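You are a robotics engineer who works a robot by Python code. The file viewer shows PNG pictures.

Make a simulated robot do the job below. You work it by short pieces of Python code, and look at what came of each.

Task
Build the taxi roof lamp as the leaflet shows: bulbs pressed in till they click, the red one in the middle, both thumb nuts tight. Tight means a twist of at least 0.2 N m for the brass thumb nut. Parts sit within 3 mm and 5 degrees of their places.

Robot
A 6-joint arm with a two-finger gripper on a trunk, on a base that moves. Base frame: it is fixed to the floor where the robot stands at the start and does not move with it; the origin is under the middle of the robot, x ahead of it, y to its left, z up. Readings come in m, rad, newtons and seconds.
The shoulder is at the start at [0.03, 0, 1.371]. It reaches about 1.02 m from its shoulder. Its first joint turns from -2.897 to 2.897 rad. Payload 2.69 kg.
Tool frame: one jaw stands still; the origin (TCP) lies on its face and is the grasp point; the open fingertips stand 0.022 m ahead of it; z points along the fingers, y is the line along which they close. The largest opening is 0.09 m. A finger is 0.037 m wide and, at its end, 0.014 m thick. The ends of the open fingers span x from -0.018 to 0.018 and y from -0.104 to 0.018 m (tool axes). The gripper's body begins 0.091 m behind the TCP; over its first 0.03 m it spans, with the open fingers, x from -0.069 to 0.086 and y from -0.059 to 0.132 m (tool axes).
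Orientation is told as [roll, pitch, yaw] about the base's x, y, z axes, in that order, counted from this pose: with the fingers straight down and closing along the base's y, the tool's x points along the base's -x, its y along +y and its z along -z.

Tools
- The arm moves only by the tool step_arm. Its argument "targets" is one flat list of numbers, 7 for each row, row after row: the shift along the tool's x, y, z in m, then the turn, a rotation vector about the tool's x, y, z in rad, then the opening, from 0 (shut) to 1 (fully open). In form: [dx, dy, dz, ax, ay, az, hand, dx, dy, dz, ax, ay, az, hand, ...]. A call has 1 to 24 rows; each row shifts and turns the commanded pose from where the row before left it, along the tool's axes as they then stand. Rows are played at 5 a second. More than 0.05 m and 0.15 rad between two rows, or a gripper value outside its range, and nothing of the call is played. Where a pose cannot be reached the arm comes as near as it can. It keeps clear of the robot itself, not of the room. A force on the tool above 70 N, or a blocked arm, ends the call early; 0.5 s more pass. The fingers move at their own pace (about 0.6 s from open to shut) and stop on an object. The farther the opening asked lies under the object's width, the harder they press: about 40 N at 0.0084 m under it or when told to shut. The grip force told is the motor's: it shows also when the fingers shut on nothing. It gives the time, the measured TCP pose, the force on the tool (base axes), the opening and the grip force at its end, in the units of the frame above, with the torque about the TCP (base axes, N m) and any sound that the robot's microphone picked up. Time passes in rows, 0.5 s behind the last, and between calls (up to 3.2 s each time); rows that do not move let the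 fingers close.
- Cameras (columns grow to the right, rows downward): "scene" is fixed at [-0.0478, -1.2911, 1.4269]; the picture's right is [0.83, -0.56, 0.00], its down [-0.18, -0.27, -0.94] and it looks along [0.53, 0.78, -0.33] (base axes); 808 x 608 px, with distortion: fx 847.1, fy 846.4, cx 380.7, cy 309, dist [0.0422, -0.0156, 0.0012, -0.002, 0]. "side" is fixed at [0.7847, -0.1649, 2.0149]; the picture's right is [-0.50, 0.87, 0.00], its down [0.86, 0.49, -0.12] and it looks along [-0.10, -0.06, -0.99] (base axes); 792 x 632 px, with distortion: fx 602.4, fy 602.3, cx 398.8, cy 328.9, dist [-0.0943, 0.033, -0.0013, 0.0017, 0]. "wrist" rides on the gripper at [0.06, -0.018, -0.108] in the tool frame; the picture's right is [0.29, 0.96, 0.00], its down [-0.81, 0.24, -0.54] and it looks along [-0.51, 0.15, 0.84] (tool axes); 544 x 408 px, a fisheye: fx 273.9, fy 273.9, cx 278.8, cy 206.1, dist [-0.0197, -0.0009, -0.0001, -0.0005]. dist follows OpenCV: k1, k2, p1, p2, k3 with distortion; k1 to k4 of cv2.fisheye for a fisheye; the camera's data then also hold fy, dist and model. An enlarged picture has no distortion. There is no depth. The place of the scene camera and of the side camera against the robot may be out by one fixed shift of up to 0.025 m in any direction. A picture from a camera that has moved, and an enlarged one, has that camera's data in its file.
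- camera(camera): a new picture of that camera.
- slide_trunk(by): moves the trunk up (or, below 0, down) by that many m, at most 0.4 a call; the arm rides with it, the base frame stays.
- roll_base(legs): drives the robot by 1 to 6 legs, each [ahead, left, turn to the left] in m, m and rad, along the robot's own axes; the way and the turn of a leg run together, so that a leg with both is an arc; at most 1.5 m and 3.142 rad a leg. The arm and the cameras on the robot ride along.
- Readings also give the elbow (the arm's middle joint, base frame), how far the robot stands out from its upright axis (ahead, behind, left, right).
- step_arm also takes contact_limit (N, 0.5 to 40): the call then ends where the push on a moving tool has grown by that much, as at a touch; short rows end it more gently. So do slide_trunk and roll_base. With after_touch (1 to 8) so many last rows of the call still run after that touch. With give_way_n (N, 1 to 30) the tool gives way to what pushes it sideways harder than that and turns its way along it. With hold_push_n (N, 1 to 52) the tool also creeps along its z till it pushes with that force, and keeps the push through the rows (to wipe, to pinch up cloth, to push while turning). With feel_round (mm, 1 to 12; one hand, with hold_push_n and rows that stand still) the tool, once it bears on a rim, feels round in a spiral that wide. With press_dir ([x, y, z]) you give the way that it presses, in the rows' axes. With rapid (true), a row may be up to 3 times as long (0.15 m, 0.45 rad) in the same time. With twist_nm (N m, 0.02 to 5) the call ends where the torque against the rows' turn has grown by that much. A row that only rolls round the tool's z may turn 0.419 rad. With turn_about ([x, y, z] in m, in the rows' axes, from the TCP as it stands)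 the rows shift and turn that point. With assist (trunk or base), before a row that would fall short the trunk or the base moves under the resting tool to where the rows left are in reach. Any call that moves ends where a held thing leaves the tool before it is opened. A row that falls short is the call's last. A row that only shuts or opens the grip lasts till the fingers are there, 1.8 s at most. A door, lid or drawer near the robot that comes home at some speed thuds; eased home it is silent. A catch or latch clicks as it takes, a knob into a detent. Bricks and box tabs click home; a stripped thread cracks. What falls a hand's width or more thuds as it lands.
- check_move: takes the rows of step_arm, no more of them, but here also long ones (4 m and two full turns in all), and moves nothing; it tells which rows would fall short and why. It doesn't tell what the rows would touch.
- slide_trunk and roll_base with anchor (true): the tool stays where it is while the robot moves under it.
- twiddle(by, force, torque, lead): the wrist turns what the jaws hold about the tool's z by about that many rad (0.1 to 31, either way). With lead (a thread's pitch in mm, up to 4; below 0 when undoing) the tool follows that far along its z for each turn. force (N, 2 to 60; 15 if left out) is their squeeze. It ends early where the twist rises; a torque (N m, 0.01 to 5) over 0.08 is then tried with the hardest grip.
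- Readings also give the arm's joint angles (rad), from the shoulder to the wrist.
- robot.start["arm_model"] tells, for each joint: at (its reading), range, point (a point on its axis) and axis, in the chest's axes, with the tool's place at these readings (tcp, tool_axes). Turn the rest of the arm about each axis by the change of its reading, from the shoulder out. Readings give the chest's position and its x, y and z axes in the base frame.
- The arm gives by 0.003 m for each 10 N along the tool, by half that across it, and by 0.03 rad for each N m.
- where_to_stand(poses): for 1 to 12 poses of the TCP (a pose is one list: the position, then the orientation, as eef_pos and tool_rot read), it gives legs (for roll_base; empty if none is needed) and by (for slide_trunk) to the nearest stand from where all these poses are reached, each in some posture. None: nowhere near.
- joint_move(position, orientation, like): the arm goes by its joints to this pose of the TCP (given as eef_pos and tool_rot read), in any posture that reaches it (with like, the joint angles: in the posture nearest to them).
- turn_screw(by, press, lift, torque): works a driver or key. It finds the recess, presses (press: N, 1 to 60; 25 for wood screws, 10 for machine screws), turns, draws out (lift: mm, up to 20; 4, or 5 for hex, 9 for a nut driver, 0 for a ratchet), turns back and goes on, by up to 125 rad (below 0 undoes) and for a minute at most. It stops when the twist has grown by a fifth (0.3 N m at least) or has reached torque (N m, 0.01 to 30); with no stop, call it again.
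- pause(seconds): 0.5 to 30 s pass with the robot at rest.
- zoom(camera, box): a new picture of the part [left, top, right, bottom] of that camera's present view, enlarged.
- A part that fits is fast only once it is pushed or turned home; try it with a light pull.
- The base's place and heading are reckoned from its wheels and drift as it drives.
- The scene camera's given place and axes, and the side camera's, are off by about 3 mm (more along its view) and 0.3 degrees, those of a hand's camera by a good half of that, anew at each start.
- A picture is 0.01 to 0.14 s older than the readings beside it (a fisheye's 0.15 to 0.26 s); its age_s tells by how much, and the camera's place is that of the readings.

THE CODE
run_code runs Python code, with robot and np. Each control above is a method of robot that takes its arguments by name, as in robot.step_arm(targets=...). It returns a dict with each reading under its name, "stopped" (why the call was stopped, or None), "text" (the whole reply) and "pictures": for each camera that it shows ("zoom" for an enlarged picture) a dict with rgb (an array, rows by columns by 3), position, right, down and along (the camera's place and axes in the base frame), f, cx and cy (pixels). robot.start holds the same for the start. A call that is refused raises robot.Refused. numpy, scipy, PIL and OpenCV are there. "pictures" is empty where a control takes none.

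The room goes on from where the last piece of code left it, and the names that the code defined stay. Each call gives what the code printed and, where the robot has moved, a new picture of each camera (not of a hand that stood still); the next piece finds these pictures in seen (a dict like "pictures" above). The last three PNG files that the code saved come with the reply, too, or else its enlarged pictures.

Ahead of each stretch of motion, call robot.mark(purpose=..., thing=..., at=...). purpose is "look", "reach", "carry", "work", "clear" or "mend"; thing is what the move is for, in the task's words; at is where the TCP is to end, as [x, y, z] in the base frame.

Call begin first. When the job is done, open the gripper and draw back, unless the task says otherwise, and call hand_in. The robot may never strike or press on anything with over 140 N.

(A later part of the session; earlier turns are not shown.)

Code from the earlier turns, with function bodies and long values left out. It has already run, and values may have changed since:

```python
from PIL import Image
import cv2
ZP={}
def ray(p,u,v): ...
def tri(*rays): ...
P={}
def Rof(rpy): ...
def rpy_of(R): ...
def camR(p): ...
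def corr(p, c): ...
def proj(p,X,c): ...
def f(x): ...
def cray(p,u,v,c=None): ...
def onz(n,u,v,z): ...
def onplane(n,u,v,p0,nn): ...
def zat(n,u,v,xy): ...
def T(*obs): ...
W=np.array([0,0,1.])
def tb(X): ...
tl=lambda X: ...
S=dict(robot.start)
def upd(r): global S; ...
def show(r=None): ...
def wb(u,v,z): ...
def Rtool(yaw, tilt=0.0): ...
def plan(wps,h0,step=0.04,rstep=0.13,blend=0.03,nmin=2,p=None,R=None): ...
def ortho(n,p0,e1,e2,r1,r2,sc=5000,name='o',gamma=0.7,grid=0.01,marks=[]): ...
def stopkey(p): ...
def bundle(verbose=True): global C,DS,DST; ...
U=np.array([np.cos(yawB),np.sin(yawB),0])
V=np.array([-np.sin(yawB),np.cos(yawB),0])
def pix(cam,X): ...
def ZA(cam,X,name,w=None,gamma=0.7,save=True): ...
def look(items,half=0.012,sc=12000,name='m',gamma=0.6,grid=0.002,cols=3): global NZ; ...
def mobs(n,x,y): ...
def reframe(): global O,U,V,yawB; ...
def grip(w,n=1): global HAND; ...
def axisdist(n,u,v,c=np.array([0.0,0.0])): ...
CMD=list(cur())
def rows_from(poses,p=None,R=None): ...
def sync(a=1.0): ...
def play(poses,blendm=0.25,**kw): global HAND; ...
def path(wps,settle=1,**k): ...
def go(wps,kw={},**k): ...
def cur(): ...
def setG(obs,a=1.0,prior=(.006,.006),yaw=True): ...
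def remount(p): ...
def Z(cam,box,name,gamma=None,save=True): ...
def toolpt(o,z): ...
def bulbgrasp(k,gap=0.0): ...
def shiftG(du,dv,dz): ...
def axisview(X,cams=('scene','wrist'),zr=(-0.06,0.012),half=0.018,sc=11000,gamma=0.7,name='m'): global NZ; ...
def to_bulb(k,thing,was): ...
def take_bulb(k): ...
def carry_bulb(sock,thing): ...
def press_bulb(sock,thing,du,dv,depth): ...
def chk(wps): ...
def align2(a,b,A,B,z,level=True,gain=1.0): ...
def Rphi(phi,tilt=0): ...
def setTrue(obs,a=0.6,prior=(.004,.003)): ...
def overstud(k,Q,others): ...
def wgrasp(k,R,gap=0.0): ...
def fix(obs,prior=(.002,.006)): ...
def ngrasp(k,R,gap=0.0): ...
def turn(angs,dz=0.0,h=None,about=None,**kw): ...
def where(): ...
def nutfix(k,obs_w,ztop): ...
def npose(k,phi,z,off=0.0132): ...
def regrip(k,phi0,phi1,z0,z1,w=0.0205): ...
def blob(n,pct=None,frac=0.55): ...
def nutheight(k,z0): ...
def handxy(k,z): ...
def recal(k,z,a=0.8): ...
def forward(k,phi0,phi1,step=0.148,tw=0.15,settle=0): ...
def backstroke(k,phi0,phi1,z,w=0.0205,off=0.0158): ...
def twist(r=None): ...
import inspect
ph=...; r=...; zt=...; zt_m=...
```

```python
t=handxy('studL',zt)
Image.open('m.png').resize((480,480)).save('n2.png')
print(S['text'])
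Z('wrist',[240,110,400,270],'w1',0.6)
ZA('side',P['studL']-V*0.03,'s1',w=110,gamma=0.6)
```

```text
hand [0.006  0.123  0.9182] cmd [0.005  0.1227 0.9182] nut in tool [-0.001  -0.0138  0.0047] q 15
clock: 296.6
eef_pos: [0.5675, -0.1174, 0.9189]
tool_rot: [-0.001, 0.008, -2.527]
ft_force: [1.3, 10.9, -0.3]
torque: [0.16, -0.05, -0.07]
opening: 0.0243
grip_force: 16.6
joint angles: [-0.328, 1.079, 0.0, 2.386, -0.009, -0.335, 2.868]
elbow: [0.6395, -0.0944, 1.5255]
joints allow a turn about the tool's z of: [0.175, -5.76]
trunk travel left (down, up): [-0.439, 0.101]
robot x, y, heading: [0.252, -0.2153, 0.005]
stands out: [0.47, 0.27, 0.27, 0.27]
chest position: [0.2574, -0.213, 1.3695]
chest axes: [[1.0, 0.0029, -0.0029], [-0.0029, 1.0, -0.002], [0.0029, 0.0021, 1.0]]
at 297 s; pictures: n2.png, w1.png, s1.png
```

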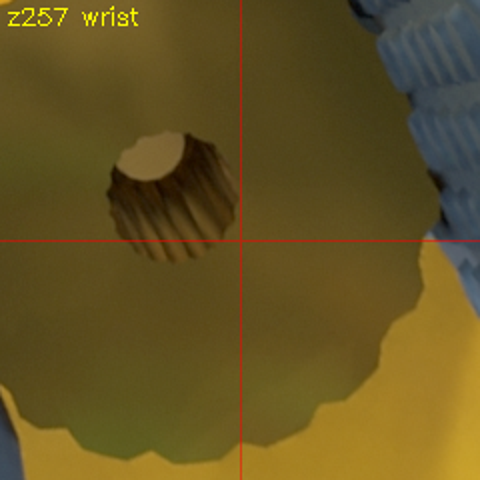

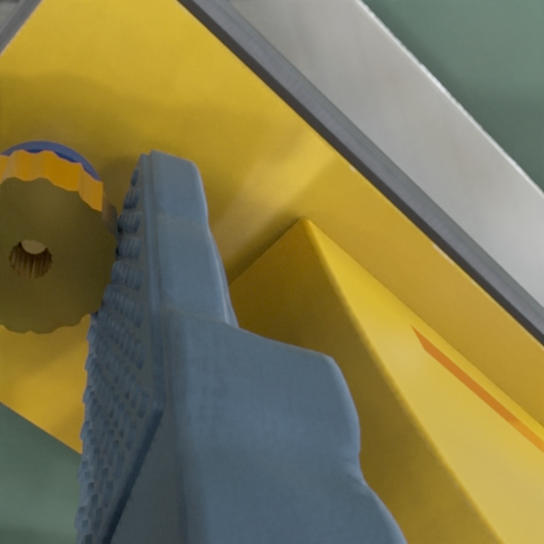

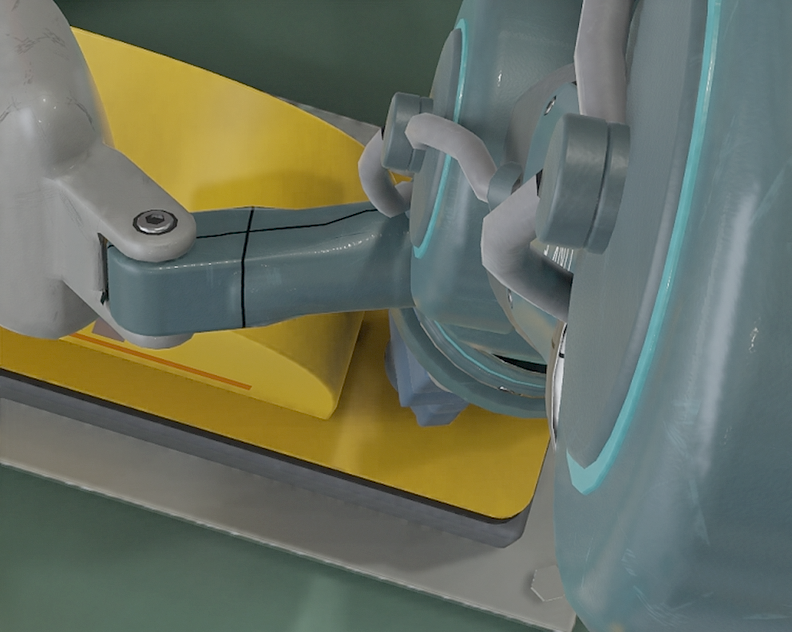

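```python
r=upd(robot.pause(seconds=0.5));print(r['text'])
t=handxy('studL',zt)
print(tb(cur()[0]))
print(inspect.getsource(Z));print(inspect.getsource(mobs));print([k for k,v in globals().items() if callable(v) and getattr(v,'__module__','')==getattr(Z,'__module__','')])
p=ZP['w1'];print({k:v for k,v in p.items() if k!='rgb'})
```

```text
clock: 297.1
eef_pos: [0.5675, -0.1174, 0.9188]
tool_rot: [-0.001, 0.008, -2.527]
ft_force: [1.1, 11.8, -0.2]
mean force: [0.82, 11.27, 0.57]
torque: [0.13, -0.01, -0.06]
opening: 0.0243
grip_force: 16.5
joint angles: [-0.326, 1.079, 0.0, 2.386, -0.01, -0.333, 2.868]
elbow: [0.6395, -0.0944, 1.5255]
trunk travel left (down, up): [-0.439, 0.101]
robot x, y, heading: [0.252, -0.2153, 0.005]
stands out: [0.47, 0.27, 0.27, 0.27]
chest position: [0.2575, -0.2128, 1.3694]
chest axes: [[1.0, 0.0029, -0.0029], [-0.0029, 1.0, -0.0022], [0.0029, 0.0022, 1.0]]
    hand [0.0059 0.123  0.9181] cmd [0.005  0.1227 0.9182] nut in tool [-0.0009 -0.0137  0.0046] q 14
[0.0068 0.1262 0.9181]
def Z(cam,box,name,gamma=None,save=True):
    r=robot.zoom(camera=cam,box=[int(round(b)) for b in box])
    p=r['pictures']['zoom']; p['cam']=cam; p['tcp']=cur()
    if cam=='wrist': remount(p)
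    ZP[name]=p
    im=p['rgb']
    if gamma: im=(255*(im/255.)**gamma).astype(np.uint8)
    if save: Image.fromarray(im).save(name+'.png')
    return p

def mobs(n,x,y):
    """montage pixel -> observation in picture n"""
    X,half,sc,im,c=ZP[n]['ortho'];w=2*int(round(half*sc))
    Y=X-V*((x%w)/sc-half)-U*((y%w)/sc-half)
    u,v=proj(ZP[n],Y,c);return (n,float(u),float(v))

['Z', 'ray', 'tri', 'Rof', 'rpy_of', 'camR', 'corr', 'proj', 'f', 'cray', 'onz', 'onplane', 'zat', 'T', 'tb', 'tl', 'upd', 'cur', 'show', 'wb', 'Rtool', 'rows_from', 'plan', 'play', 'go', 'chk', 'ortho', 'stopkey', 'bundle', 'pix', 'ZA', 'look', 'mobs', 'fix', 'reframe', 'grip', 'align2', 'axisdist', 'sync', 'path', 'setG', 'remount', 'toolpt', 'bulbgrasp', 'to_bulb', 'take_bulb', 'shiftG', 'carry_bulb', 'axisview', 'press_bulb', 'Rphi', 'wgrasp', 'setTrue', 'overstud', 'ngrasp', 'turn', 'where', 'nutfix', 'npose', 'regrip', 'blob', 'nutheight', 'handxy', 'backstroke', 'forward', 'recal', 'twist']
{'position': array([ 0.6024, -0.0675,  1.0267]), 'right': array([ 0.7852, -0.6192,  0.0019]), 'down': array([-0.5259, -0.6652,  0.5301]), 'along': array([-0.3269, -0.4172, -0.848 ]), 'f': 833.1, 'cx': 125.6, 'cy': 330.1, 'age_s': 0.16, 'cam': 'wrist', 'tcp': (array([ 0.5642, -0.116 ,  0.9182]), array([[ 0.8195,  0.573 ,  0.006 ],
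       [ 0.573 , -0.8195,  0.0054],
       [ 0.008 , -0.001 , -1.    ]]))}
at 297 s; pictures: scene, wrist, side, m.png
```

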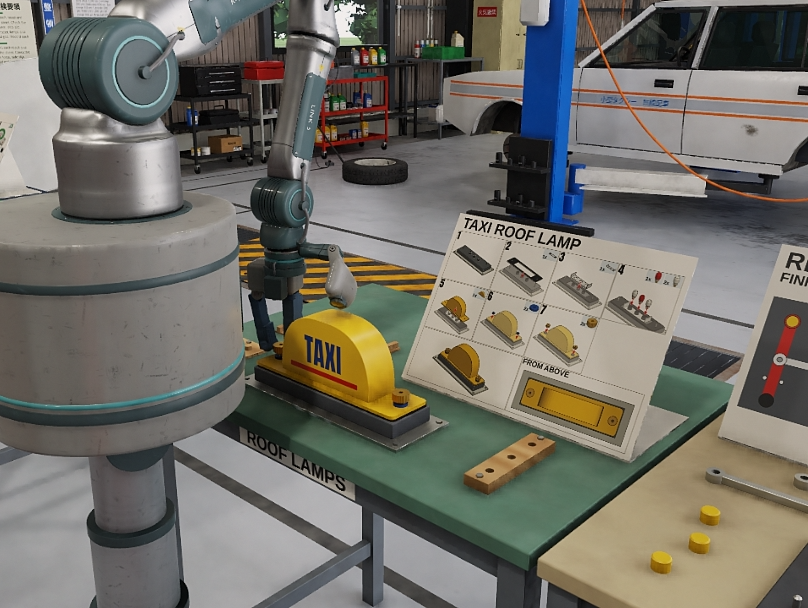

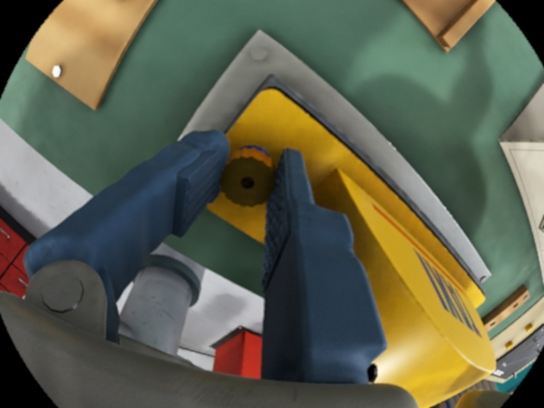

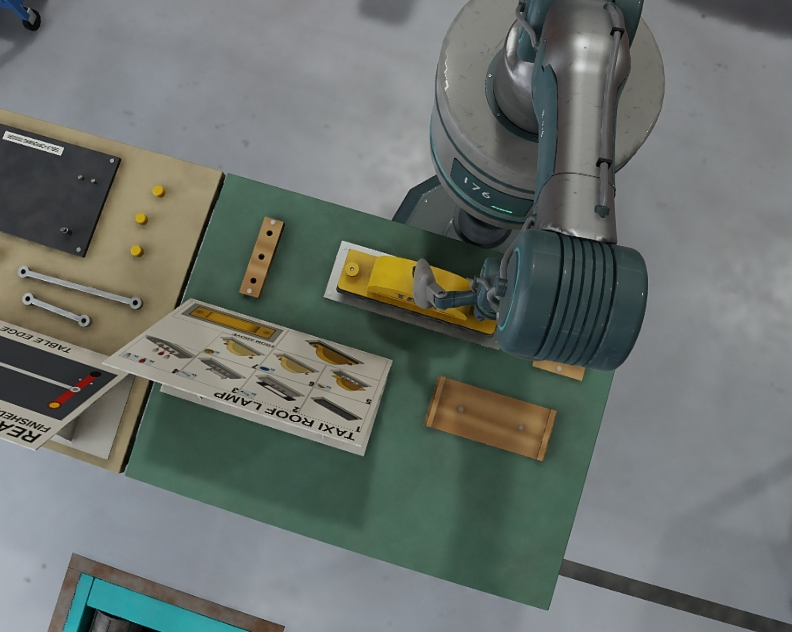

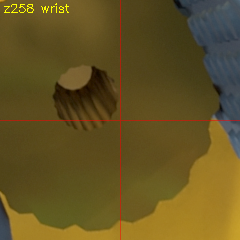

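```python
t,R=cur()
pts=[(152,152),(197,165),(208,225),(238,327),(335,358),(360,420),(358,470),(405,540),(172,315),(180,540)]
FP=[]
for (x,y) in pts:
    X=onplane('w1',x,y,t+R[:,0]*0.0185,R[:,0]);FP.append(R.T@(X-t));print((x,y),FP[-1])
Z('scene',[240,270,420,405],'s2',0.6)
```

```text
(152, 152) [0.0185 0.0004 0.0145]
(197, 165) [0.0185 0.0078 0.0145]
(208, 225) [ 0.0185  0.0076 -0.0071]
(238, 327) [ 0.0185  0.0088 -0.032 ]
(335, 358) [ 0.0185  0.0199 -0.0332]
(360, 420) [ 0.0185  0.0201 -0.0438]
(358, 470) [ 0.0185  0.0178 -0.0518]
(405, 540) [ 0.0185  0.02   -0.0595]
(172, 315) [ 0.0185  0.0012 -0.0331]
(180, 540) [ 0.0185  0.0002 -0.0649]
at 297 s; pictures: s2.png
```

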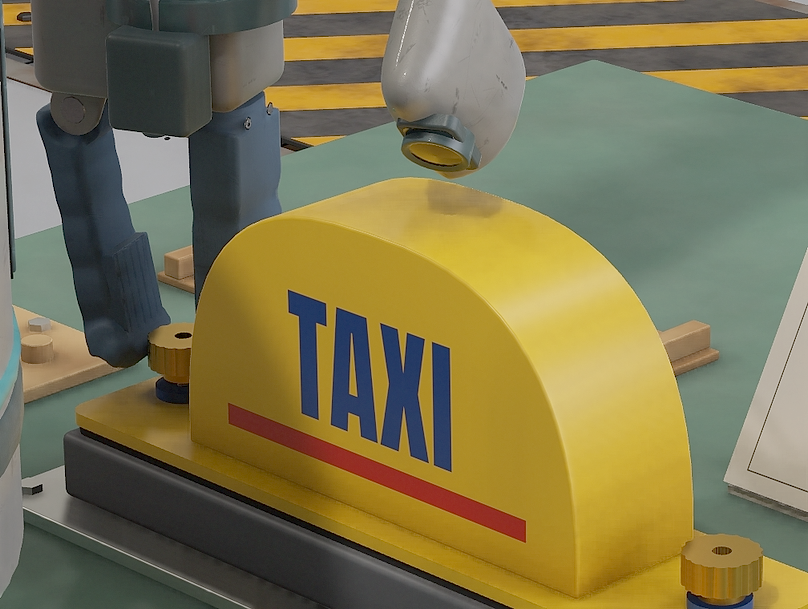

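```python
a=onz('s2',191,440,0.8905);b=onz('s2',578,598,0.8905);print(tb(a),tb(b))
uf=(tb(a)[0]+tb(b)[0])/2
prof=[]
for (x,y) in [(191,440),(190,380),(192,335),(198,300),(207,272),(222,248),(245,229),(275,220),(320,222),(400,245),(480,297),(530,365),(560,435),(574,500),(578,598)]:
    X=tb(onplane('s2',x,y,wb(uf,0,0.9),U));prof.append(X[1:]);print(X)
prof=np.array(prof)
L=prof[:9]
def domev(z): return np.interp(z,L[:,1],L[:,0])
t,R=cur()
for xw in [0.0185,0.015,0.012]:
    FP=[R.T@(onplane('w1',x,y,t+R[:,0]*xw,R[:,0])-t) for (x,y) in [(197,165),(208,225),(335,358),(360,420),(405,540)]]
    print(xw,np.array(FP)[:,1:].round(4).tolist())
    for phi in [112,120,130,140,150]:
        p,Rp=npose('studL',phi,0.918,0.0138)
        g=[]
        for f_ in FP:
            X=tb(p+Rp@(f_*[-1,1,1]));g.append((X[1]-domev(X[2]))*1000)
        print('  ',phi,np.round(g,1))
```

```text
[-0.0286  0.099   0.8905] [-0.0282 -0.0965  0.8905]
[-0.0284  0.0992  0.8904]
[-0.0284  0.0985  0.9142]
[-0.0284  0.0964  0.9323]
[-0.0284  0.0923  0.9469]
[-0.0284  0.0867  0.959 ]
[-0.0284  0.0781  0.9703]
[-0.0284  0.0653  0.9807]
[-0.0284  0.0493  0.988 ]
[-0.0284  0.026   0.993 ]
[-0.0284 -0.0139  0.9945]
[-0.0284 -0.052   0.9858]
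[-0.0284 -0.0751  0.9679]
[-0.0284 -0.0887  0.9469]
[-0.0284 -0.095   0.9255]
[-0.0284 -0.0967  0.8906]
0.0185 [[0.0078, 0.0145], [0.0076, -0.0071], [0.0199, -0.0332], [0.0201, -0.0438], [0.02, -0.0595]]
   112 [ 9.7 11.4  6.9 12.5 27.9]
   120 [ 8.7 10.4  6.7 12.2 27.7]
   130 [ 8.2  9.9  7.4 13.  28.4]
   140 [ 8.6 10.3  9.3 14.9 30.3]
   150 [ 9.8 11.5 12.2 17.9 33.3]
0.015 [[0.0098, 0.0247], [0.0096, 0.0012], [0.0229, -0.027], [0.0231, -0.0385], [0.023, -0.0555]]
   112 [ 8.8  9.9  2.9  7.7 21.5]
   120 [ 8.4  9.5  3.3  8.  21.9]
   130 [ 8.6  9.7  4.8  9.6 23.4]
   140 [ 9.6 10.7  7.5 12.3 26.1]
   150 [11.5 12.5 11.2 16.1 29.8]
0.012 [[0.0115, 0.0334], [0.0114, 0.0084], [0.0255, -0.0217], [0.0257, -0.034], [0.0256, -0.0521]]
   112 [ 8.2  9.   0.1  4.3 16.1]
   120 [ 8.2  9.   1.   5.2 17. ]
   130 [ 9.1  9.8  3.3  7.4 19.2]
   140 [10.7 11.4  6.6 10.8 22.6]
   150 [13.1 13.8 11.  15.3 27. ]
at 297 s; pictures: none, as the robot has not moved
```

```python
ims=[]
for n,zz in [('z249',0.0060),('z251',0.0057),('z255',0.0047),('z257',0.0047)]:
    t,R=ZP[n]['tcp']
    im=ortho(n,t+R@np.array([0,-0.0138,zz]),R[:,1],-R[:,0],(-0.02,0.02),(-0.02,0.02),sc=12000,name=None,gamma=0.6,grid=None)[:480,:480].copy()
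    cv2.circle(im,(240,240),40,(255,0,0),1);cv2.circle(im,(240,240),162,(255,0,0),1);cv2.putText(im,n,(3,14),0,0.5,(255,255,0));ims.append(im)
Image.fromarray(np.vstack([np.hstack(ims[:2]),np.hstack(ims[2:])])).save('c.png')
```

```text
at 297 s; pictures: c.png
```

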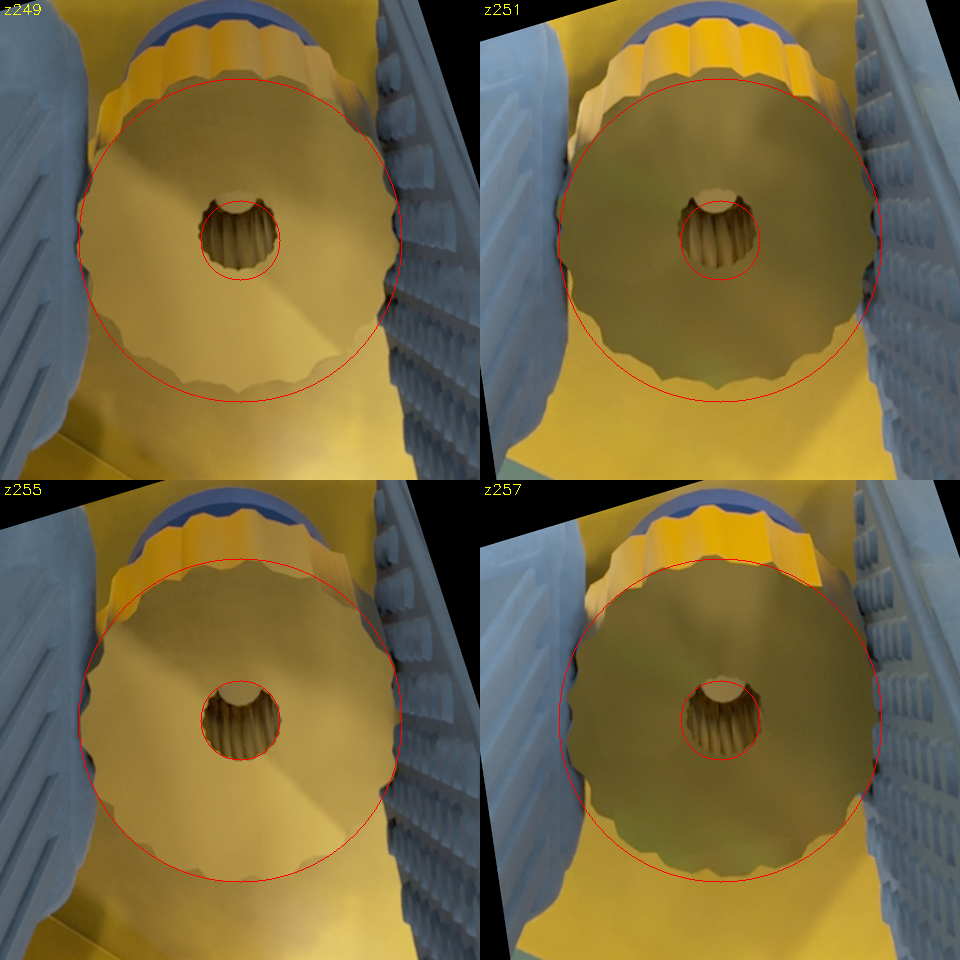

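```python
CV=[0.0012]
def npose(k,phi,z,off=0.0132):
    R=Rphi(phi);return P[k]*[1,1,0]+W*z+R[:,1]*off+(np.array([0,1.,0])*CV[0]*(212-phi)/100 if k=='studL' else 0),R
def backstroke(k,phi0,phi1,z,w=0.0205,off=0.0155):
    ho=0.0315/0.09;h1=0.0285/0.09;n=int(np.ceil(abs(np.radians(phi1-phi0))/0.148))
    t,R=CMD
    q=[(*npose(k,phi0,t[2],0.0136),h1),(*npose(k,phi0,z,0.0147),h1)]
    q+=[(*npose(k,phi0+(phi1-phi0)*i/n,z,np.interp(i,[1,5],[0.015,off])),ho) for i in range(1,n+1)]
    q2=[(*npose(k,phi1,z,0.0137),ho),(*npose(k,phi1,z,0.0135),w/0.09),(*npose(k,phi1,z,0.0135),w/0.09)]
    return play(q+q2,blendm=0)
robot.mark(purpose='work',thing='brass thumb nut',at=[float(x) for x in npose('studL',112,zt+0.0047,0.014)[0]])
for i in range(2):
    r=backstroke('studL',112,212,zt+0.0055)
    if r['stopped']: break
    recal('studL',zt,0.35)
    r=forward('studL',212,112)
    zt_m=nutheight('studL',zt-0.000268); zt=zt-0.000268
    if r['stopped'] or abs(zt_m-zt)>0.0004: break
print(zt,zt_m)
```

```text
t 301.1 pos [0.5695, -0.0996, 0.9208] rot [0.003, 0.001, -0.782] F [-0.3, 2.9, 0.9] M [0.1, -0.01, -0.06] open 0.0254 grip 19.1 stopped None
    joint angles: [-0.387, 1.07, 0.0, 2.365, -0.009, -0.298, 1.182]
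    joints allow a turn about the tool's z of: [1.745, -4.189]
    at [0.0127 0.1431 0.9201] miss mm [1.3696 0.5876 1.0818] mrad [ 2.4412 -2.0101  3.3433]
    hand [0.0117 0.1425 0.9201] cmd [0.0114 0.1425 0.9191] nut in tool [ 0.0002 -0.0137  0.0065] q 49
t 303.9 pos [0.5672, -0.1173, 0.9204] rot [0.003, 0.007, -2.532] F [1.8, 5.0, -0.5] M [0.07, -0.07, -0.03] open 0.0244 grip 16.3 stopped None
    joint angles: [-0.333, 1.077, 0.0, 2.388, 0.002, -0.333, 2.866]
    joints allow a turn about the tool's z of: [0.175, -5.76]
    at [0.0065 0.1264 0.9197] miss mm [1.1789 2.5912 0.4725] mrad [-0.1643 -7.614  -1.3364]
    twist about nut 0.029
    nut top z 0.91337 (x 117.6 y 119.7 q 107)
t 308.6 pos [0.5686, -0.0992, 0.9215] rot [-0.001, -0.004, -0.782] F [3.8, 2.7, 0.1] M [0.05, -0.1, 0.0] open 0.0252 grip 20.7 stopped None
    joint angles: [-0.391, 1.07, 0.0, 2.365, 0.009, -0.3, 1.169]
    joints allow a turn about the tool's z of: [1.745, -4.189]
    at [0.0119 0.1437 0.9208] miss mm [0.5826 1.1798 2.0498] mrad [-3.92   -1.2782  3.3428]
    hand [0.0115 0.1428 0.9208] cmd [0.0114 0.1425 0.9188] nut in tool [-0.     -0.0137  0.0076] q 48
t 311.4 pos [0.5674, -0.1172, 0.9198] rot [0.002, 0.009, -2.525] F [3.4, 3.6, -0.5] M [0.1, -0.07, -0.02] open 0.0246 grip 15.8 stopped None
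    joint angles: [-0.333, 1.077, 0.0, 2.388, 0.0, -0.335, 2.859]
    joints allow a turn about the tool's z of: [0.175, -5.76]
    at [0.0067 0.1265 0.9191] miss mm [ 1.4338  2.5509 -0.5843] mrad [ 1.5429 -9.0895  5.665 ]
    twist about nut 0.046
    nut top z 0.91311 (x 117.4 y 119.4 q 105)
0.9130219780391218 0.9131135958368543
at 311 s; pictures: scene, wrist, side, m.png, n.png
```

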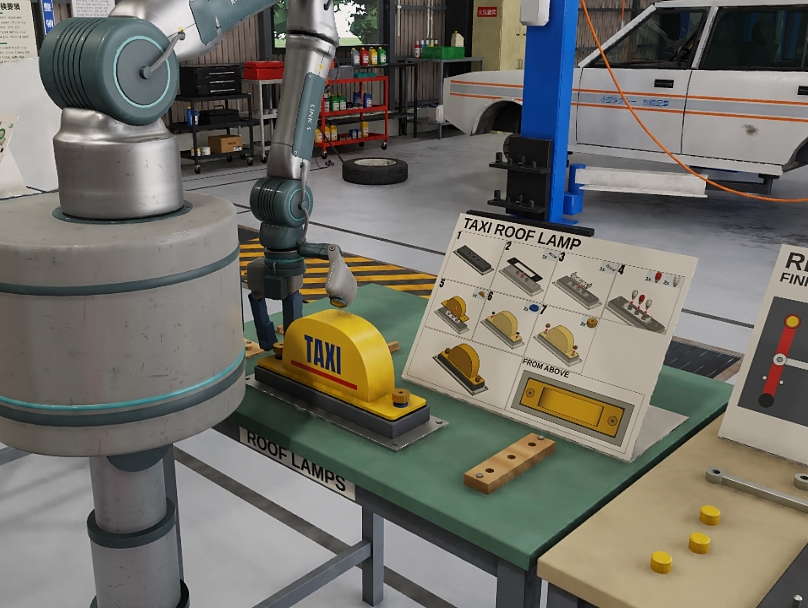

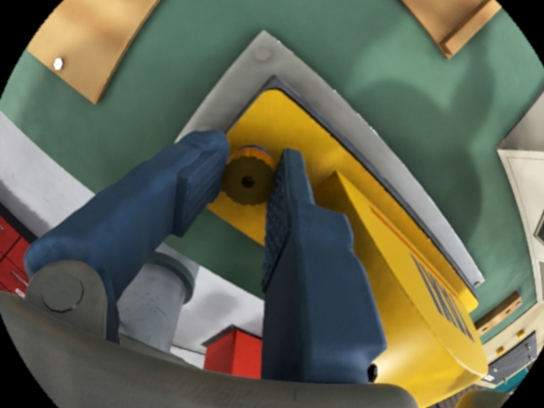

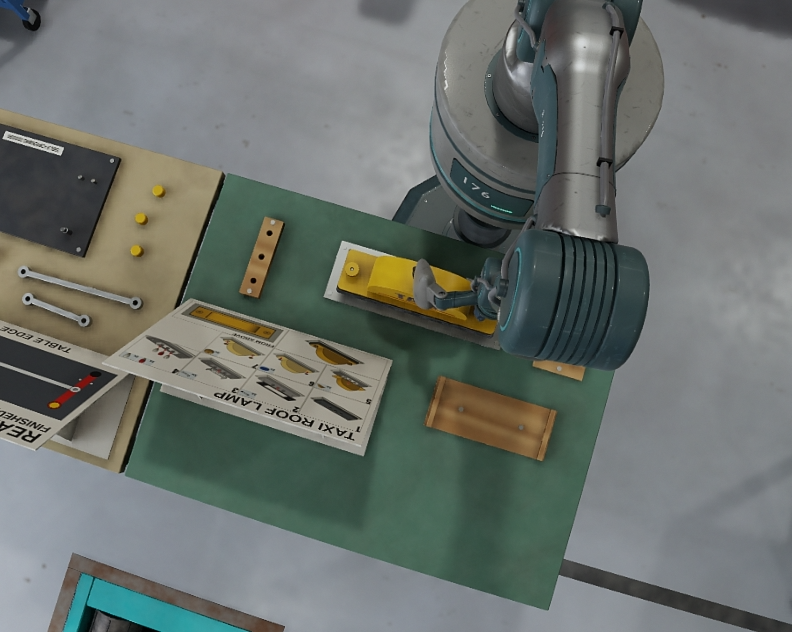

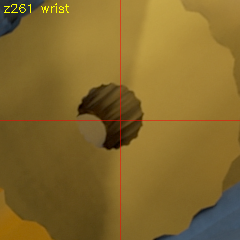

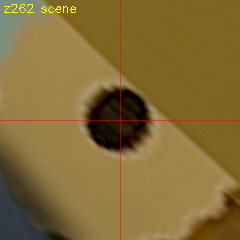

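```python
def recal(k,z,a=0.8,az=0.15):
    t=handxy(k,z);F=np.array(S.get('mean force',S['ft_force']))
    c=t-F*[0.00015,0.00015,0.0003];CMD[0]=CMD[0]+(c-CMD[0])*[a,a,az]
zt=zt_m
CMD[0]=CMD[0]-np.array([0.0002,0.0002,0])
robot.mark(purpose='work',thing='brass thumb nut',at=[float(x) for x in npose('studL',112,zt+0.004,0.014)[0]])
for i in range(5):
    r=backstroke('studL',112,212,zt+0.0057)
    if r['stopped'] or np.linalg.norm(r['ft_force'])>12: break
    recal('studL',zt,0.35)
    r=forward('studL',212,112)
    zt_m=nutheight('studL',zt-0.00026); zt=zt-0.00026
    if r['stopped'] or abs(zt_m-zt)>0.0002 or np.linalg.norm(r['ft_force'])>12: break
    zt=zt_m
print(zt,zt_m)
ZA('scene',P['studL'],'s',w=100,gamma=0.6)
```

```text
t 316.3 pos [0.569, -0.0984, 0.9196] rot [0.006, -0.003, -0.787] F [1.7, -0.1, 0.3] M [0.07, -0.03, 0.01] open 0.025 grip 19.2 stopped None
    joint angles: [-0.391, 1.075, 0.0, 2.367, -0.002, -0.307, 1.18]
    joints allow a turn about the tool's z of: [1.745, -4.189]
    at [0.0125 0.1444 0.9189] miss mm [1.1524 1.8693 0.1261] mrad [ 0.6298 -6.6786 -1.6462]
    hand [0.0116 0.1425 0.9189] cmd [0.0114 0.1425 0.9188] nut in tool [ 0.0001 -0.0137  0.0057] q 50
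t 319.1 pos [0.5668, -0.1179, 0.9191] rot [0.002, 0.007, -2.526] F [2.6, 4.1, 0.1] M [0.01, -0.07, -0.05] open 0.0242 grip 15.8 stopped None
    joint angles: [-0.332, 1.08, 0.0, 2.386, -0.003, -0.335, 2.866]
    joints allow a turn about the tool's z of: [0.175, -5.76]
    at [0.006  0.1259 0.9184] miss mm [ 0.7291  1.9112 -0.1015] mrad [ 0.7848 -7.2377  4.667 ]
    twist about nut 0.011
    nut top z 0.91284 (x 119.4 y 121.0 q 104)
t 324.0 pos [0.5686, -0.0992, 0.9195] rot [0.002, -0.003, -0.779] F [2.2, 2.0, 0.1] M [0.07, -0.12, -0.01] open 0.025 grip 19.7 stopped None
    joint angles: [-0.391, 1.073, 0.0, 2.365, 0.005, -0.302, 1.168]
    joints allow a turn about the tool's z of: [1.745, -4.189]
    at [0.0119 0.1437 0.9188] miss mm [0.5826 1.1798 0.2948] mrad [-1.4739 -3.2905  6.3478]
    hand [0.0117 0.1424 0.9188] cmd [0.0114 0.1425 0.9185] nut in tool [ 0.0004 -0.0137  0.006 ] q 49
t 326.8 pos [0.5677, -0.1175, 0.9204] rot [0.002, 0.004, -2.521] F [2.9, 6.6, -0.6] M [0.13, -0.07, -0.06] open 0.0245 grip 16.4 stopped None
    joint angles: [-0.332, 1.079, 0.0, 2.386, 0.0, -0.332, 2.855]
    joints allow a turn about the tool's z of: [0.175, -5.76]
    at [0.0069 0.1261 0.9197] miss mm [1.696  2.0984 1.4329] mrad [-0.3344 -4.4596  9.67  ]
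    twist about nut 0.024
    nut top z 0.91257 (x 120.0 y 120.8 q 103)
t 331.4 pos [0.5684, -0.0993, 0.9189] rot [0.008, -0.002, -0.78] F [2.2, 2.4, -0.2] M [0.09, -0.07, 0.05] open 0.0245 grip 15.8 stopped None
    joint angles: [-0.387, 1.075, 0.0, 2.368, -0.003, -0.312, 1.175]
    joints allow a turn about the tool's z of: [1.745, -4.189]
    at [0.0117 0.1437 0.9182] miss mm [ 0.3653  1.1274 -0.026 ] mrad [ 2.5642 -7.8374  5.3528]
    hand [0.0115 0.1418 0.9182] cmd [0.0114 0.1425 0.9183] nut in tool [ 0.0008 -0.0133  0.0056] q 52
t 334.2 pos [0.5669, -0.1175, 0.9182] rot [0.004, 0.001, -2.524] F [1.8, 2.4, 0.2] M [0.0, -0.06, -0.02] open 0.0245 grip 16.6 stopped None
    joint angles: [-0.335, 1.08, 0.0, 2.386, 0.007, -0.33, 2.855]
    joints allow a turn about the tool's z of: [0.175, -5.76]
    at [0.0062 0.1263 0.9175] miss mm [ 1.0102  2.0466 -0.4533] mrad [-3.326  -2.4367  6.672 ]
    twist about nut 0.018
    nut top z 0.91233 (x 118.9 y 120.1 q 102)
t 338.7 pos [0.5676, -0.0984, 0.9193] rot [0.004, -0.001, -0.779] F [0.7, 1.7, 0.1] M [0.1, -0.12, 0.04] open 0.0245 grip 15.8 stopped None
    joint angles: [-0.391, 1.075, 0.0, 2.367, -0.002, -0.307, 1.175]
    joints allow a turn about the tool's z of: [1.745, -4.189]
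    at [0.0111 0.1447 0.9186] miss mm [-0.2117  2.1843  0.6051] mrad [ 1.2841 -3.9181  6.3468]
    hand [0.0108 0.143  0.9186] cmd [0.0114 0.1425 0.918 ] nut in tool [-0.0006 -0.0133  0.0063] q 50
t 341.7 pos [0.5659, -0.1182, 0.9202] rot [0.001, 0.006, -2.529] F [4.2, 3.0, 0.6] M [-0.02, 0.01, -0.05] open 0.0245 grip 15.6 stopped None
    joint angles: [-0.335, 1.08, 0.0, 2.384, 0.003, -0.333, 2.866]
    joints allow a turn about the tool's z of: [0.175, -5.76]
    at [0.005  0.1258 0.9195] miss mm [-0.1217  1.5896  1.6966] mrad [ 1.3254 -5.9366  1.6711]
    twist about nut 0.019
    nut top z 0.91211 (x 118.6 y 120.2 q 102)
t 346.4 pos [0.5667, -0.0985, 0.9191] rot [0.006, 0.0, -0.781] F [0.3, 1.3, -0.2] M [0.09, -0.03, -0.04] open 0.0247 grip 18.2 stopped None
    joint angles: [-0.391, 1.075, 0.0, 2.367, -0.007, -0.309, 1.182]
    joints allow a turn about the tool's z of: [1.745, -4.189]
    at [0.0102 0.1448 0.9184] miss mm [-1.1111  2.2894  0.6277] mrad [ 3.1906 -5.0814  4.3448]
    hand [0.0111 0.1431 0.9184] cmd [0.0114 0.1425 0.9178] nut in tool [-0.0005 -0.0136  0.0062] q 48
t 349.4 pos [0.5673, -0.1183, 0.9198] rot [0.003, 0.005, -2.534] F [5.6, 1.4, -0.7] M [-0.03, 0.04, -0.06] open 0.0243 grip 15.4 stopped None
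    joint angles: [-0.337, 1.08, 0.0, 2.384, 0.005, -0.332, 2.868]
    joints allow a turn about the tool's z of: [0.175, -5.76]
    at [0.0064 0.1254 0.9191] miss mm [1.1825 1.2699 1.5023] mrad [-0.9181 -5.7582 -3.3334]
    twist about nut 0.012
    nut top z 0.91184 (x 119.4 y 121.2 q 105)
0.9118390465885557 0.9118390465885557
at 349 s; pictures: scene, wrist, side, m.png, n.png, s.png
```

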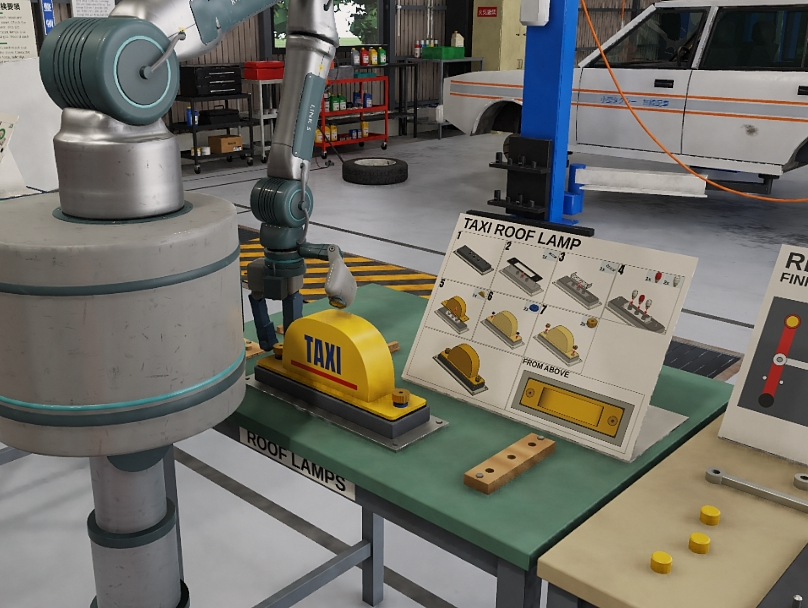

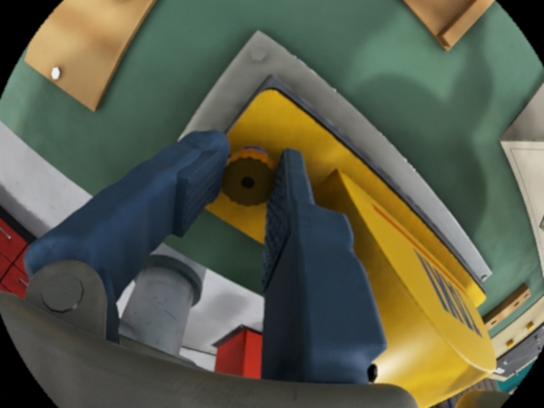

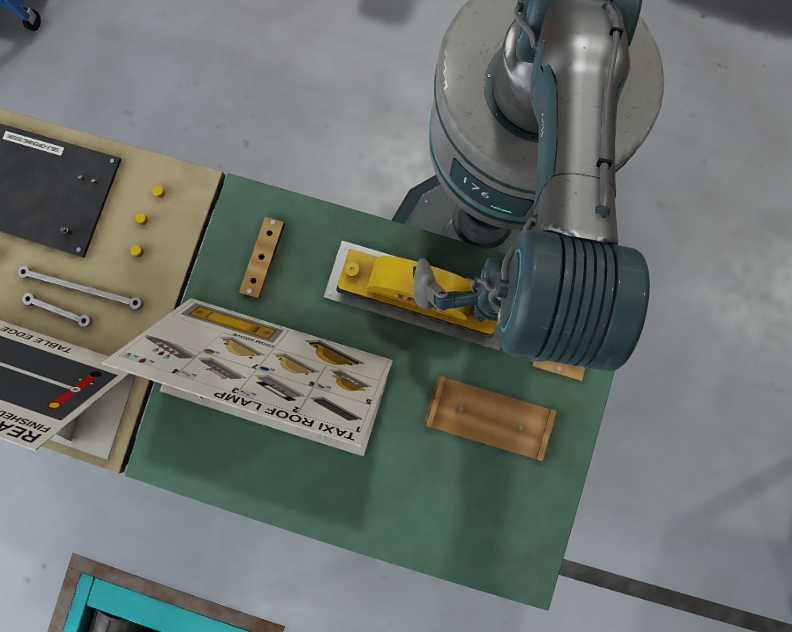

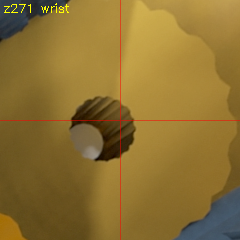

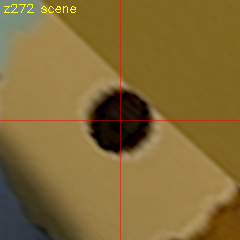

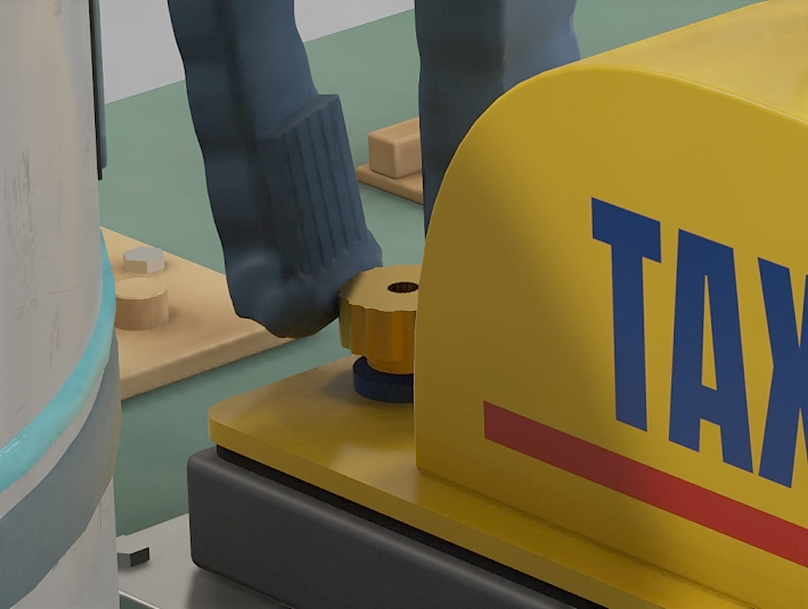

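```python
CMD[0]=CMD[0]+np.array([-0.0002,0,0.001])
robot.mark(purpose='work',thing='brass thumb nut',at=[float(x) for x in npose('studL',112,zt+0.0045,0.014)[0]])
for i in range(4):
    r=backstroke('studL',112,212,zt+0.0055,w=0.020)
    if r['stopped'] or np.linalg.norm(r['ft_force'])>12: break
    recal('studL',zt,0.3)
    r=forward('studL',212,112)
    zt_m=nutheight('studL',zt-0.00026); zt=zt-0.00026
    if r['stopped'] or abs(zt_m-zt)>0.00012 or np.linalg.norm(r['ft_force'])>12 or twist()>0.09: break
    zt=zt_m
print(zt,zt_m)
ZA('scene',P['studL'],'s',w=100,gamma=0.6)
```

```text
t 354.3 pos [0.5689, -0.0974, 0.9171] rot [0.001, -0.002, -0.783] F [-0.1, 2.6, -0.1] M [0.08, -0.06, -0.04] open 0.0257 grip 22.9 stopped None
    joint angles: [-0.394, 1.079, 0.0, 2.363, 0.007, -0.307, 1.175]
    joints allow a turn about the tool's z of: [1.745, -4.189]
    at [0.0126 0.1454 0.9164] miss mm [ 1.28    2.8662 -0.8993] mrad [-1.1639 -1.9093  2.3458]
    hand [0.0116 0.1427 0.9164] cmd [0.0114 0.1425 0.9173] nut in tool [-0.     -0.0138  0.0046] q 48
t 357.1 pos [0.5673, -0.1171, 0.9171] rot [0.0, 0.007, -2.527] F [4.1, 4.9, 0.5] M [0.01, -0.03, -0.04] open 0.024 grip 19.9 stopped None
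    joint angles: [-0.333, 1.084, 0.0, 2.382, 0.0, -0.337, 2.864]
    joints allow a turn about the tool's z of: [0.175, -5.76]
    at [0.0066 0.1266 0.9164] miss mm [ 1.2652  2.9027 -0.4911] mrad [ 2.6342 -6.4855  3.674 ]
    twist about nut 0.046
    nut top z 0.91159 (x 118.7 y 120.9 q 96)
    twist about nut 0.046
t 362.0 pos [0.5666, -0.0991, 0.9177] rot [0.001, -0.002, -0.784] F [0.2, 2.0, -0.9] M [0.09, -0.05, -0.03] open 0.0246 grip 21.7 stopped None
    joint angles: [-0.393, 1.079, 0.0, 2.363, 0.003, -0.304, 1.178]
    joints allow a turn about the tool's z of: [1.745, -4.189]
    at [0.01   0.1443 0.917 ] miss mm [-1.3436  1.7273 -0.055 ] mrad [-1.1649 -1.9087  1.3458]
    hand [0.0111 0.1431 0.917 ] cmd [0.0114 0.1425 0.9171] nut in tool [-0.0006 -0.0136  0.0054] q 50
t 364.8 pos [0.5671, -0.1171, 0.9176] rot [0.001, 0.002, -2.527] F [5.3, 0.6, 0.1] M [0.03, -0.13, -0.03] open 0.0242 grip 21.1 stopped None
    joint angles: [-0.337, 1.084, 0.0, 2.379, 0.003, -0.326, 2.862]
    joints allow a turn about the tool's z of: [0.175, -5.76]
    at [0.0065 0.1266 0.9169] miss mm [1.2763 2.4377 0.0905] mrad [-0.1739 -2.2293  3.6731]
    twist about nut 0.033
    nut top z 0.91136 (x 118.3 y 120.9 q 98)
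    twist about nut 0.037
t 369.7 pos [0.567, -0.0983, 0.9178] rot [0.004, -0.004, -0.787] F [1.6, 3.4, 0.9] M [0.09, -0.03, -0.07] open 0.0242 grip 19.4 stopped None
    joint angles: [-0.396, 1.077, 0.0, 2.365, 0.009, -0.309, 1.176]
    joints allow a turn about the tool's z of: [1.745, -4.189]
    at [0.0106 0.145  0.9171] miss mm [-0.7738  2.4167  0.2783] mrad [-1.2771 -5.5108 -1.6472]
    hand [0.0109 0.1429 0.9171] cmd [0.0114 0.1425 0.9169] nut in tool [-0.0006 -0.0133  0.0057] q 51
t 372.5 pos [0.5678, -0.1175, 0.9192] rot [0.005, 0.006, -2.531] F [5.7, 1.8, -0.2] M [0.1, -0.1, -0.08] open 0.0242 grip 19.1 stopped None
    joint angles: [-0.337, 1.082, 0.0, 2.384, 0.007, -0.335, 2.866]
    joints allow a turn about the tool's z of: [0.175, -5.76]
    at [0.007  0.1261 0.9185] miss mm [1.9433 1.705  1.9548] mrad [-2.3895 -7.4357 -0.3409]
    twist about nut -0.005
    nut top z 0.91111 (x 119.0 y 120.9 q 98)
    twist about nut 0.001
t 377.5 pos [0.5678, -0.0986, 0.9182] rot [0.0, 0.003, -0.78] F [1.8, 1.3, -0.7] M [0.08, -0.09, -0.05] open 0.0251 grip 22.8 stopped None
    joint angles: [-0.393, 1.077, 0.0, 2.361, -0.012, -0.3, 1.187]
    joints allow a turn about the tool's z of: [1.745, -4.189]
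    at [0.0113 0.1445 0.9175] miss mm [-0.0618  1.9444  0.9287] mrad [2.5399 1.5966 5.3448]
    hand [0.0113 0.1432 0.9175] cmd [0.0114 0.1425 0.9166] nut in tool [-0.0005 -0.0138  0.0064] q 49
t 380.3 pos [0.5676, -0.1169, 0.9188] rot [0.002, 0.006, -2.529] F [6.9, 3.3, 0.2] M [0.07, -0.1, -0.04] open 0.024 grip 19.4 stopped None
    joint angles: [-0.337, 1.082, 0.0, 2.384, 0.003, -0.337, 2.864]
    joints allow a turn about the tool's z of: [0.175, -5.76]
    at [0.007  0.1267 0.9181] miss mm [1.7149 2.7519 1.6356] mrad [ 0.3986 -6.312   1.6681]
    twist about nut 0.063
    nut top z 0.91082 (x 120.1 y 121.0 q 101)
    twist about nut 0.067
0.9108215094310441 0.9108215094310441
at 380 s; pictures: scene, wrist, side, m.png, n.png, s.png
```

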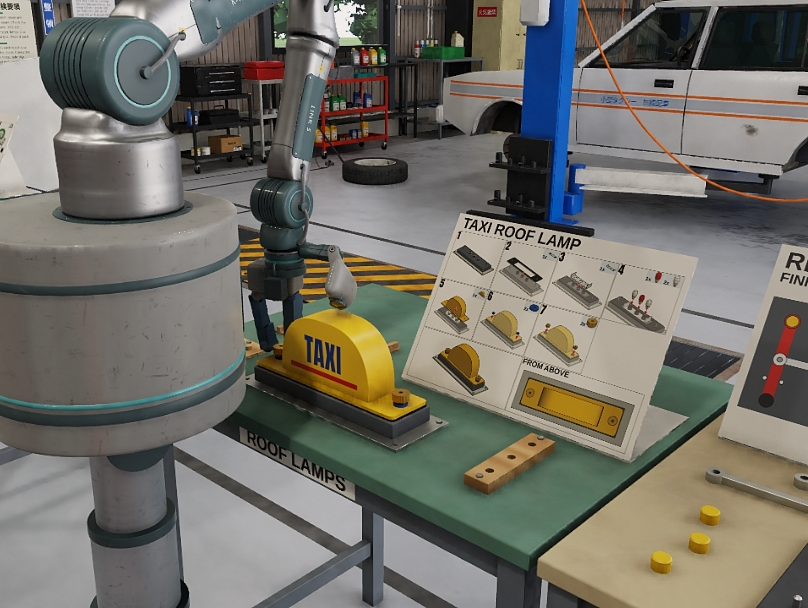

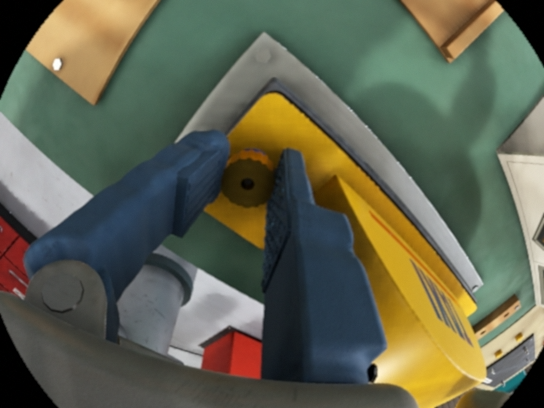

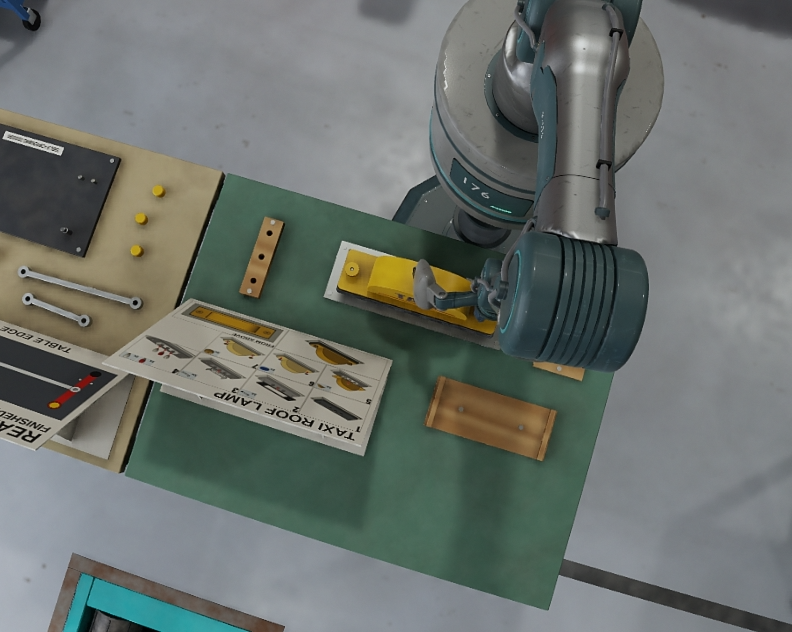

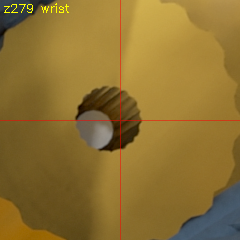

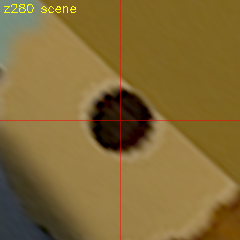

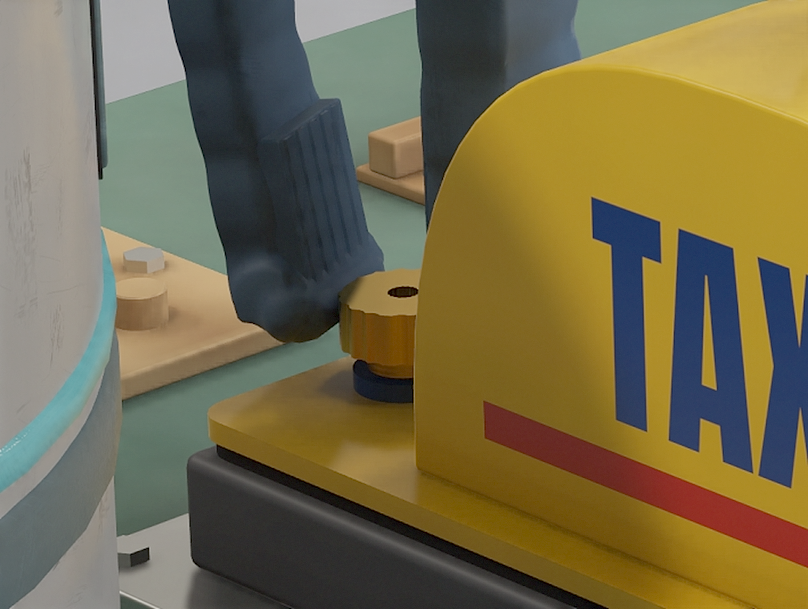

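```python
def npose(k,phi,z,off=0.0132):
    R=Rphi(phi);return P[k]*[1,1,0]+W*z+R[:,1]*off+(np.array([0.0005,0.0012,0])*(212-phi)/100 if k=='studL' else 0),R
CMD[0]=CMD[0]+np.array([0,0,0.001])
robot.mark(purpose='work',thing='brass thumb nut',at=[float(x) for x in npose('studL',112,zt+0.0052,0.014)[0]])
r=backstroke('studL',112,212,zt+0.0055,w=0.018)
recal('studL',zt,0.3)
r=forward('studL',212,112,step=0.1,tw=0.3,settle=1)
twist();where()
zt_m=nutheight('studL',zt-0.00026)
print(r['text'])
ZA('scene',P['studL'],'s',w=100,gamma=0.6)
```

```text
t 385.3 pos [0.5671, -0.0991, 0.9173] rot [0.004, 0.002, -0.78] F [1.0, 3.8, 0.5] M [0.06, -0.06, -0.03] open 0.024 grip 23.3 stopped None
    joint angles: [-0.389, 1.08, 0.0, 2.363, -0.01, -0.309, 1.18]
    joints allow a turn about the tool's z of: [1.745, -4.189]
    at [0.0105 0.1442 0.9166] miss mm [-0.8564  1.6148  0.3182] mrad [ 3.822  -2.3222  5.3408]
    hand [0.0109 0.1427 0.9166] cmd [0.0114 0.1425 0.9163] nut in tool [-0.0003 -0.0132  0.0058] q 52
t 389.5 pos [0.5675, -0.117, 0.9177] rot [0.002, 0.005, -2.529] F [7.4, 1.9, 0.4] M [-0.01, -0.01, -0.03] open 0.024 grip 22.9 stopped None
    joint angles: [-0.339, 1.086, 0.0, 2.381, 0.009, -0.332, 2.862]
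    joints allow a turn about the tool's z of: [0.175, -5.76]
    at [0.0069 0.1266 0.917 ] miss mm [1.3133 2.2774 0.9708] mrad [ 0.0232 -5.3851  1.6691]
    twist about nut 0.063
    twist about nut 0.072
    phi 112.1 nut axis by reading [0.0022 0.1399 0.9111] tilt 0.005385064596835526 2.766989168599006e-05
    nut top z 0.91057 (x 119.1 y 120.5 q 96)
clock: 389.5
eef_pos: [0.5675, -0.117, 0.9177]
tool_rot: [0.002, 0.005, -2.529]
ft_force: [7.4, 1.9, 0.4]
torque: [-0.01, -0.01, -0.03]
opening: 0.024
grip_force: 22.9
joint angles: [-0.339, 1.086, 0.0, 2.381, 0.009, -0.332, 2.862]
elbow: [0.6375, -0.0935, 1.5257]
joints allow a turn about the tool's z of: [0.175, -5.76]
trunk travel left (down, up): [-0.439, 0.101]
robot x, y, heading: [0.252, -0.2154, 0.005]
stands out: [0.471, 0.27, 0.27, 0.27]
chest position: [0.2587, -0.2162, 1.3698]
chest axes: [[1.0, 0.0028, -0.0036], [-0.0028, 1.0, -0.001], [0.0036, 0.001, 1.0]]
at 389 s; pictures: scene, wrist, side, m.png, n.png, s.png
```

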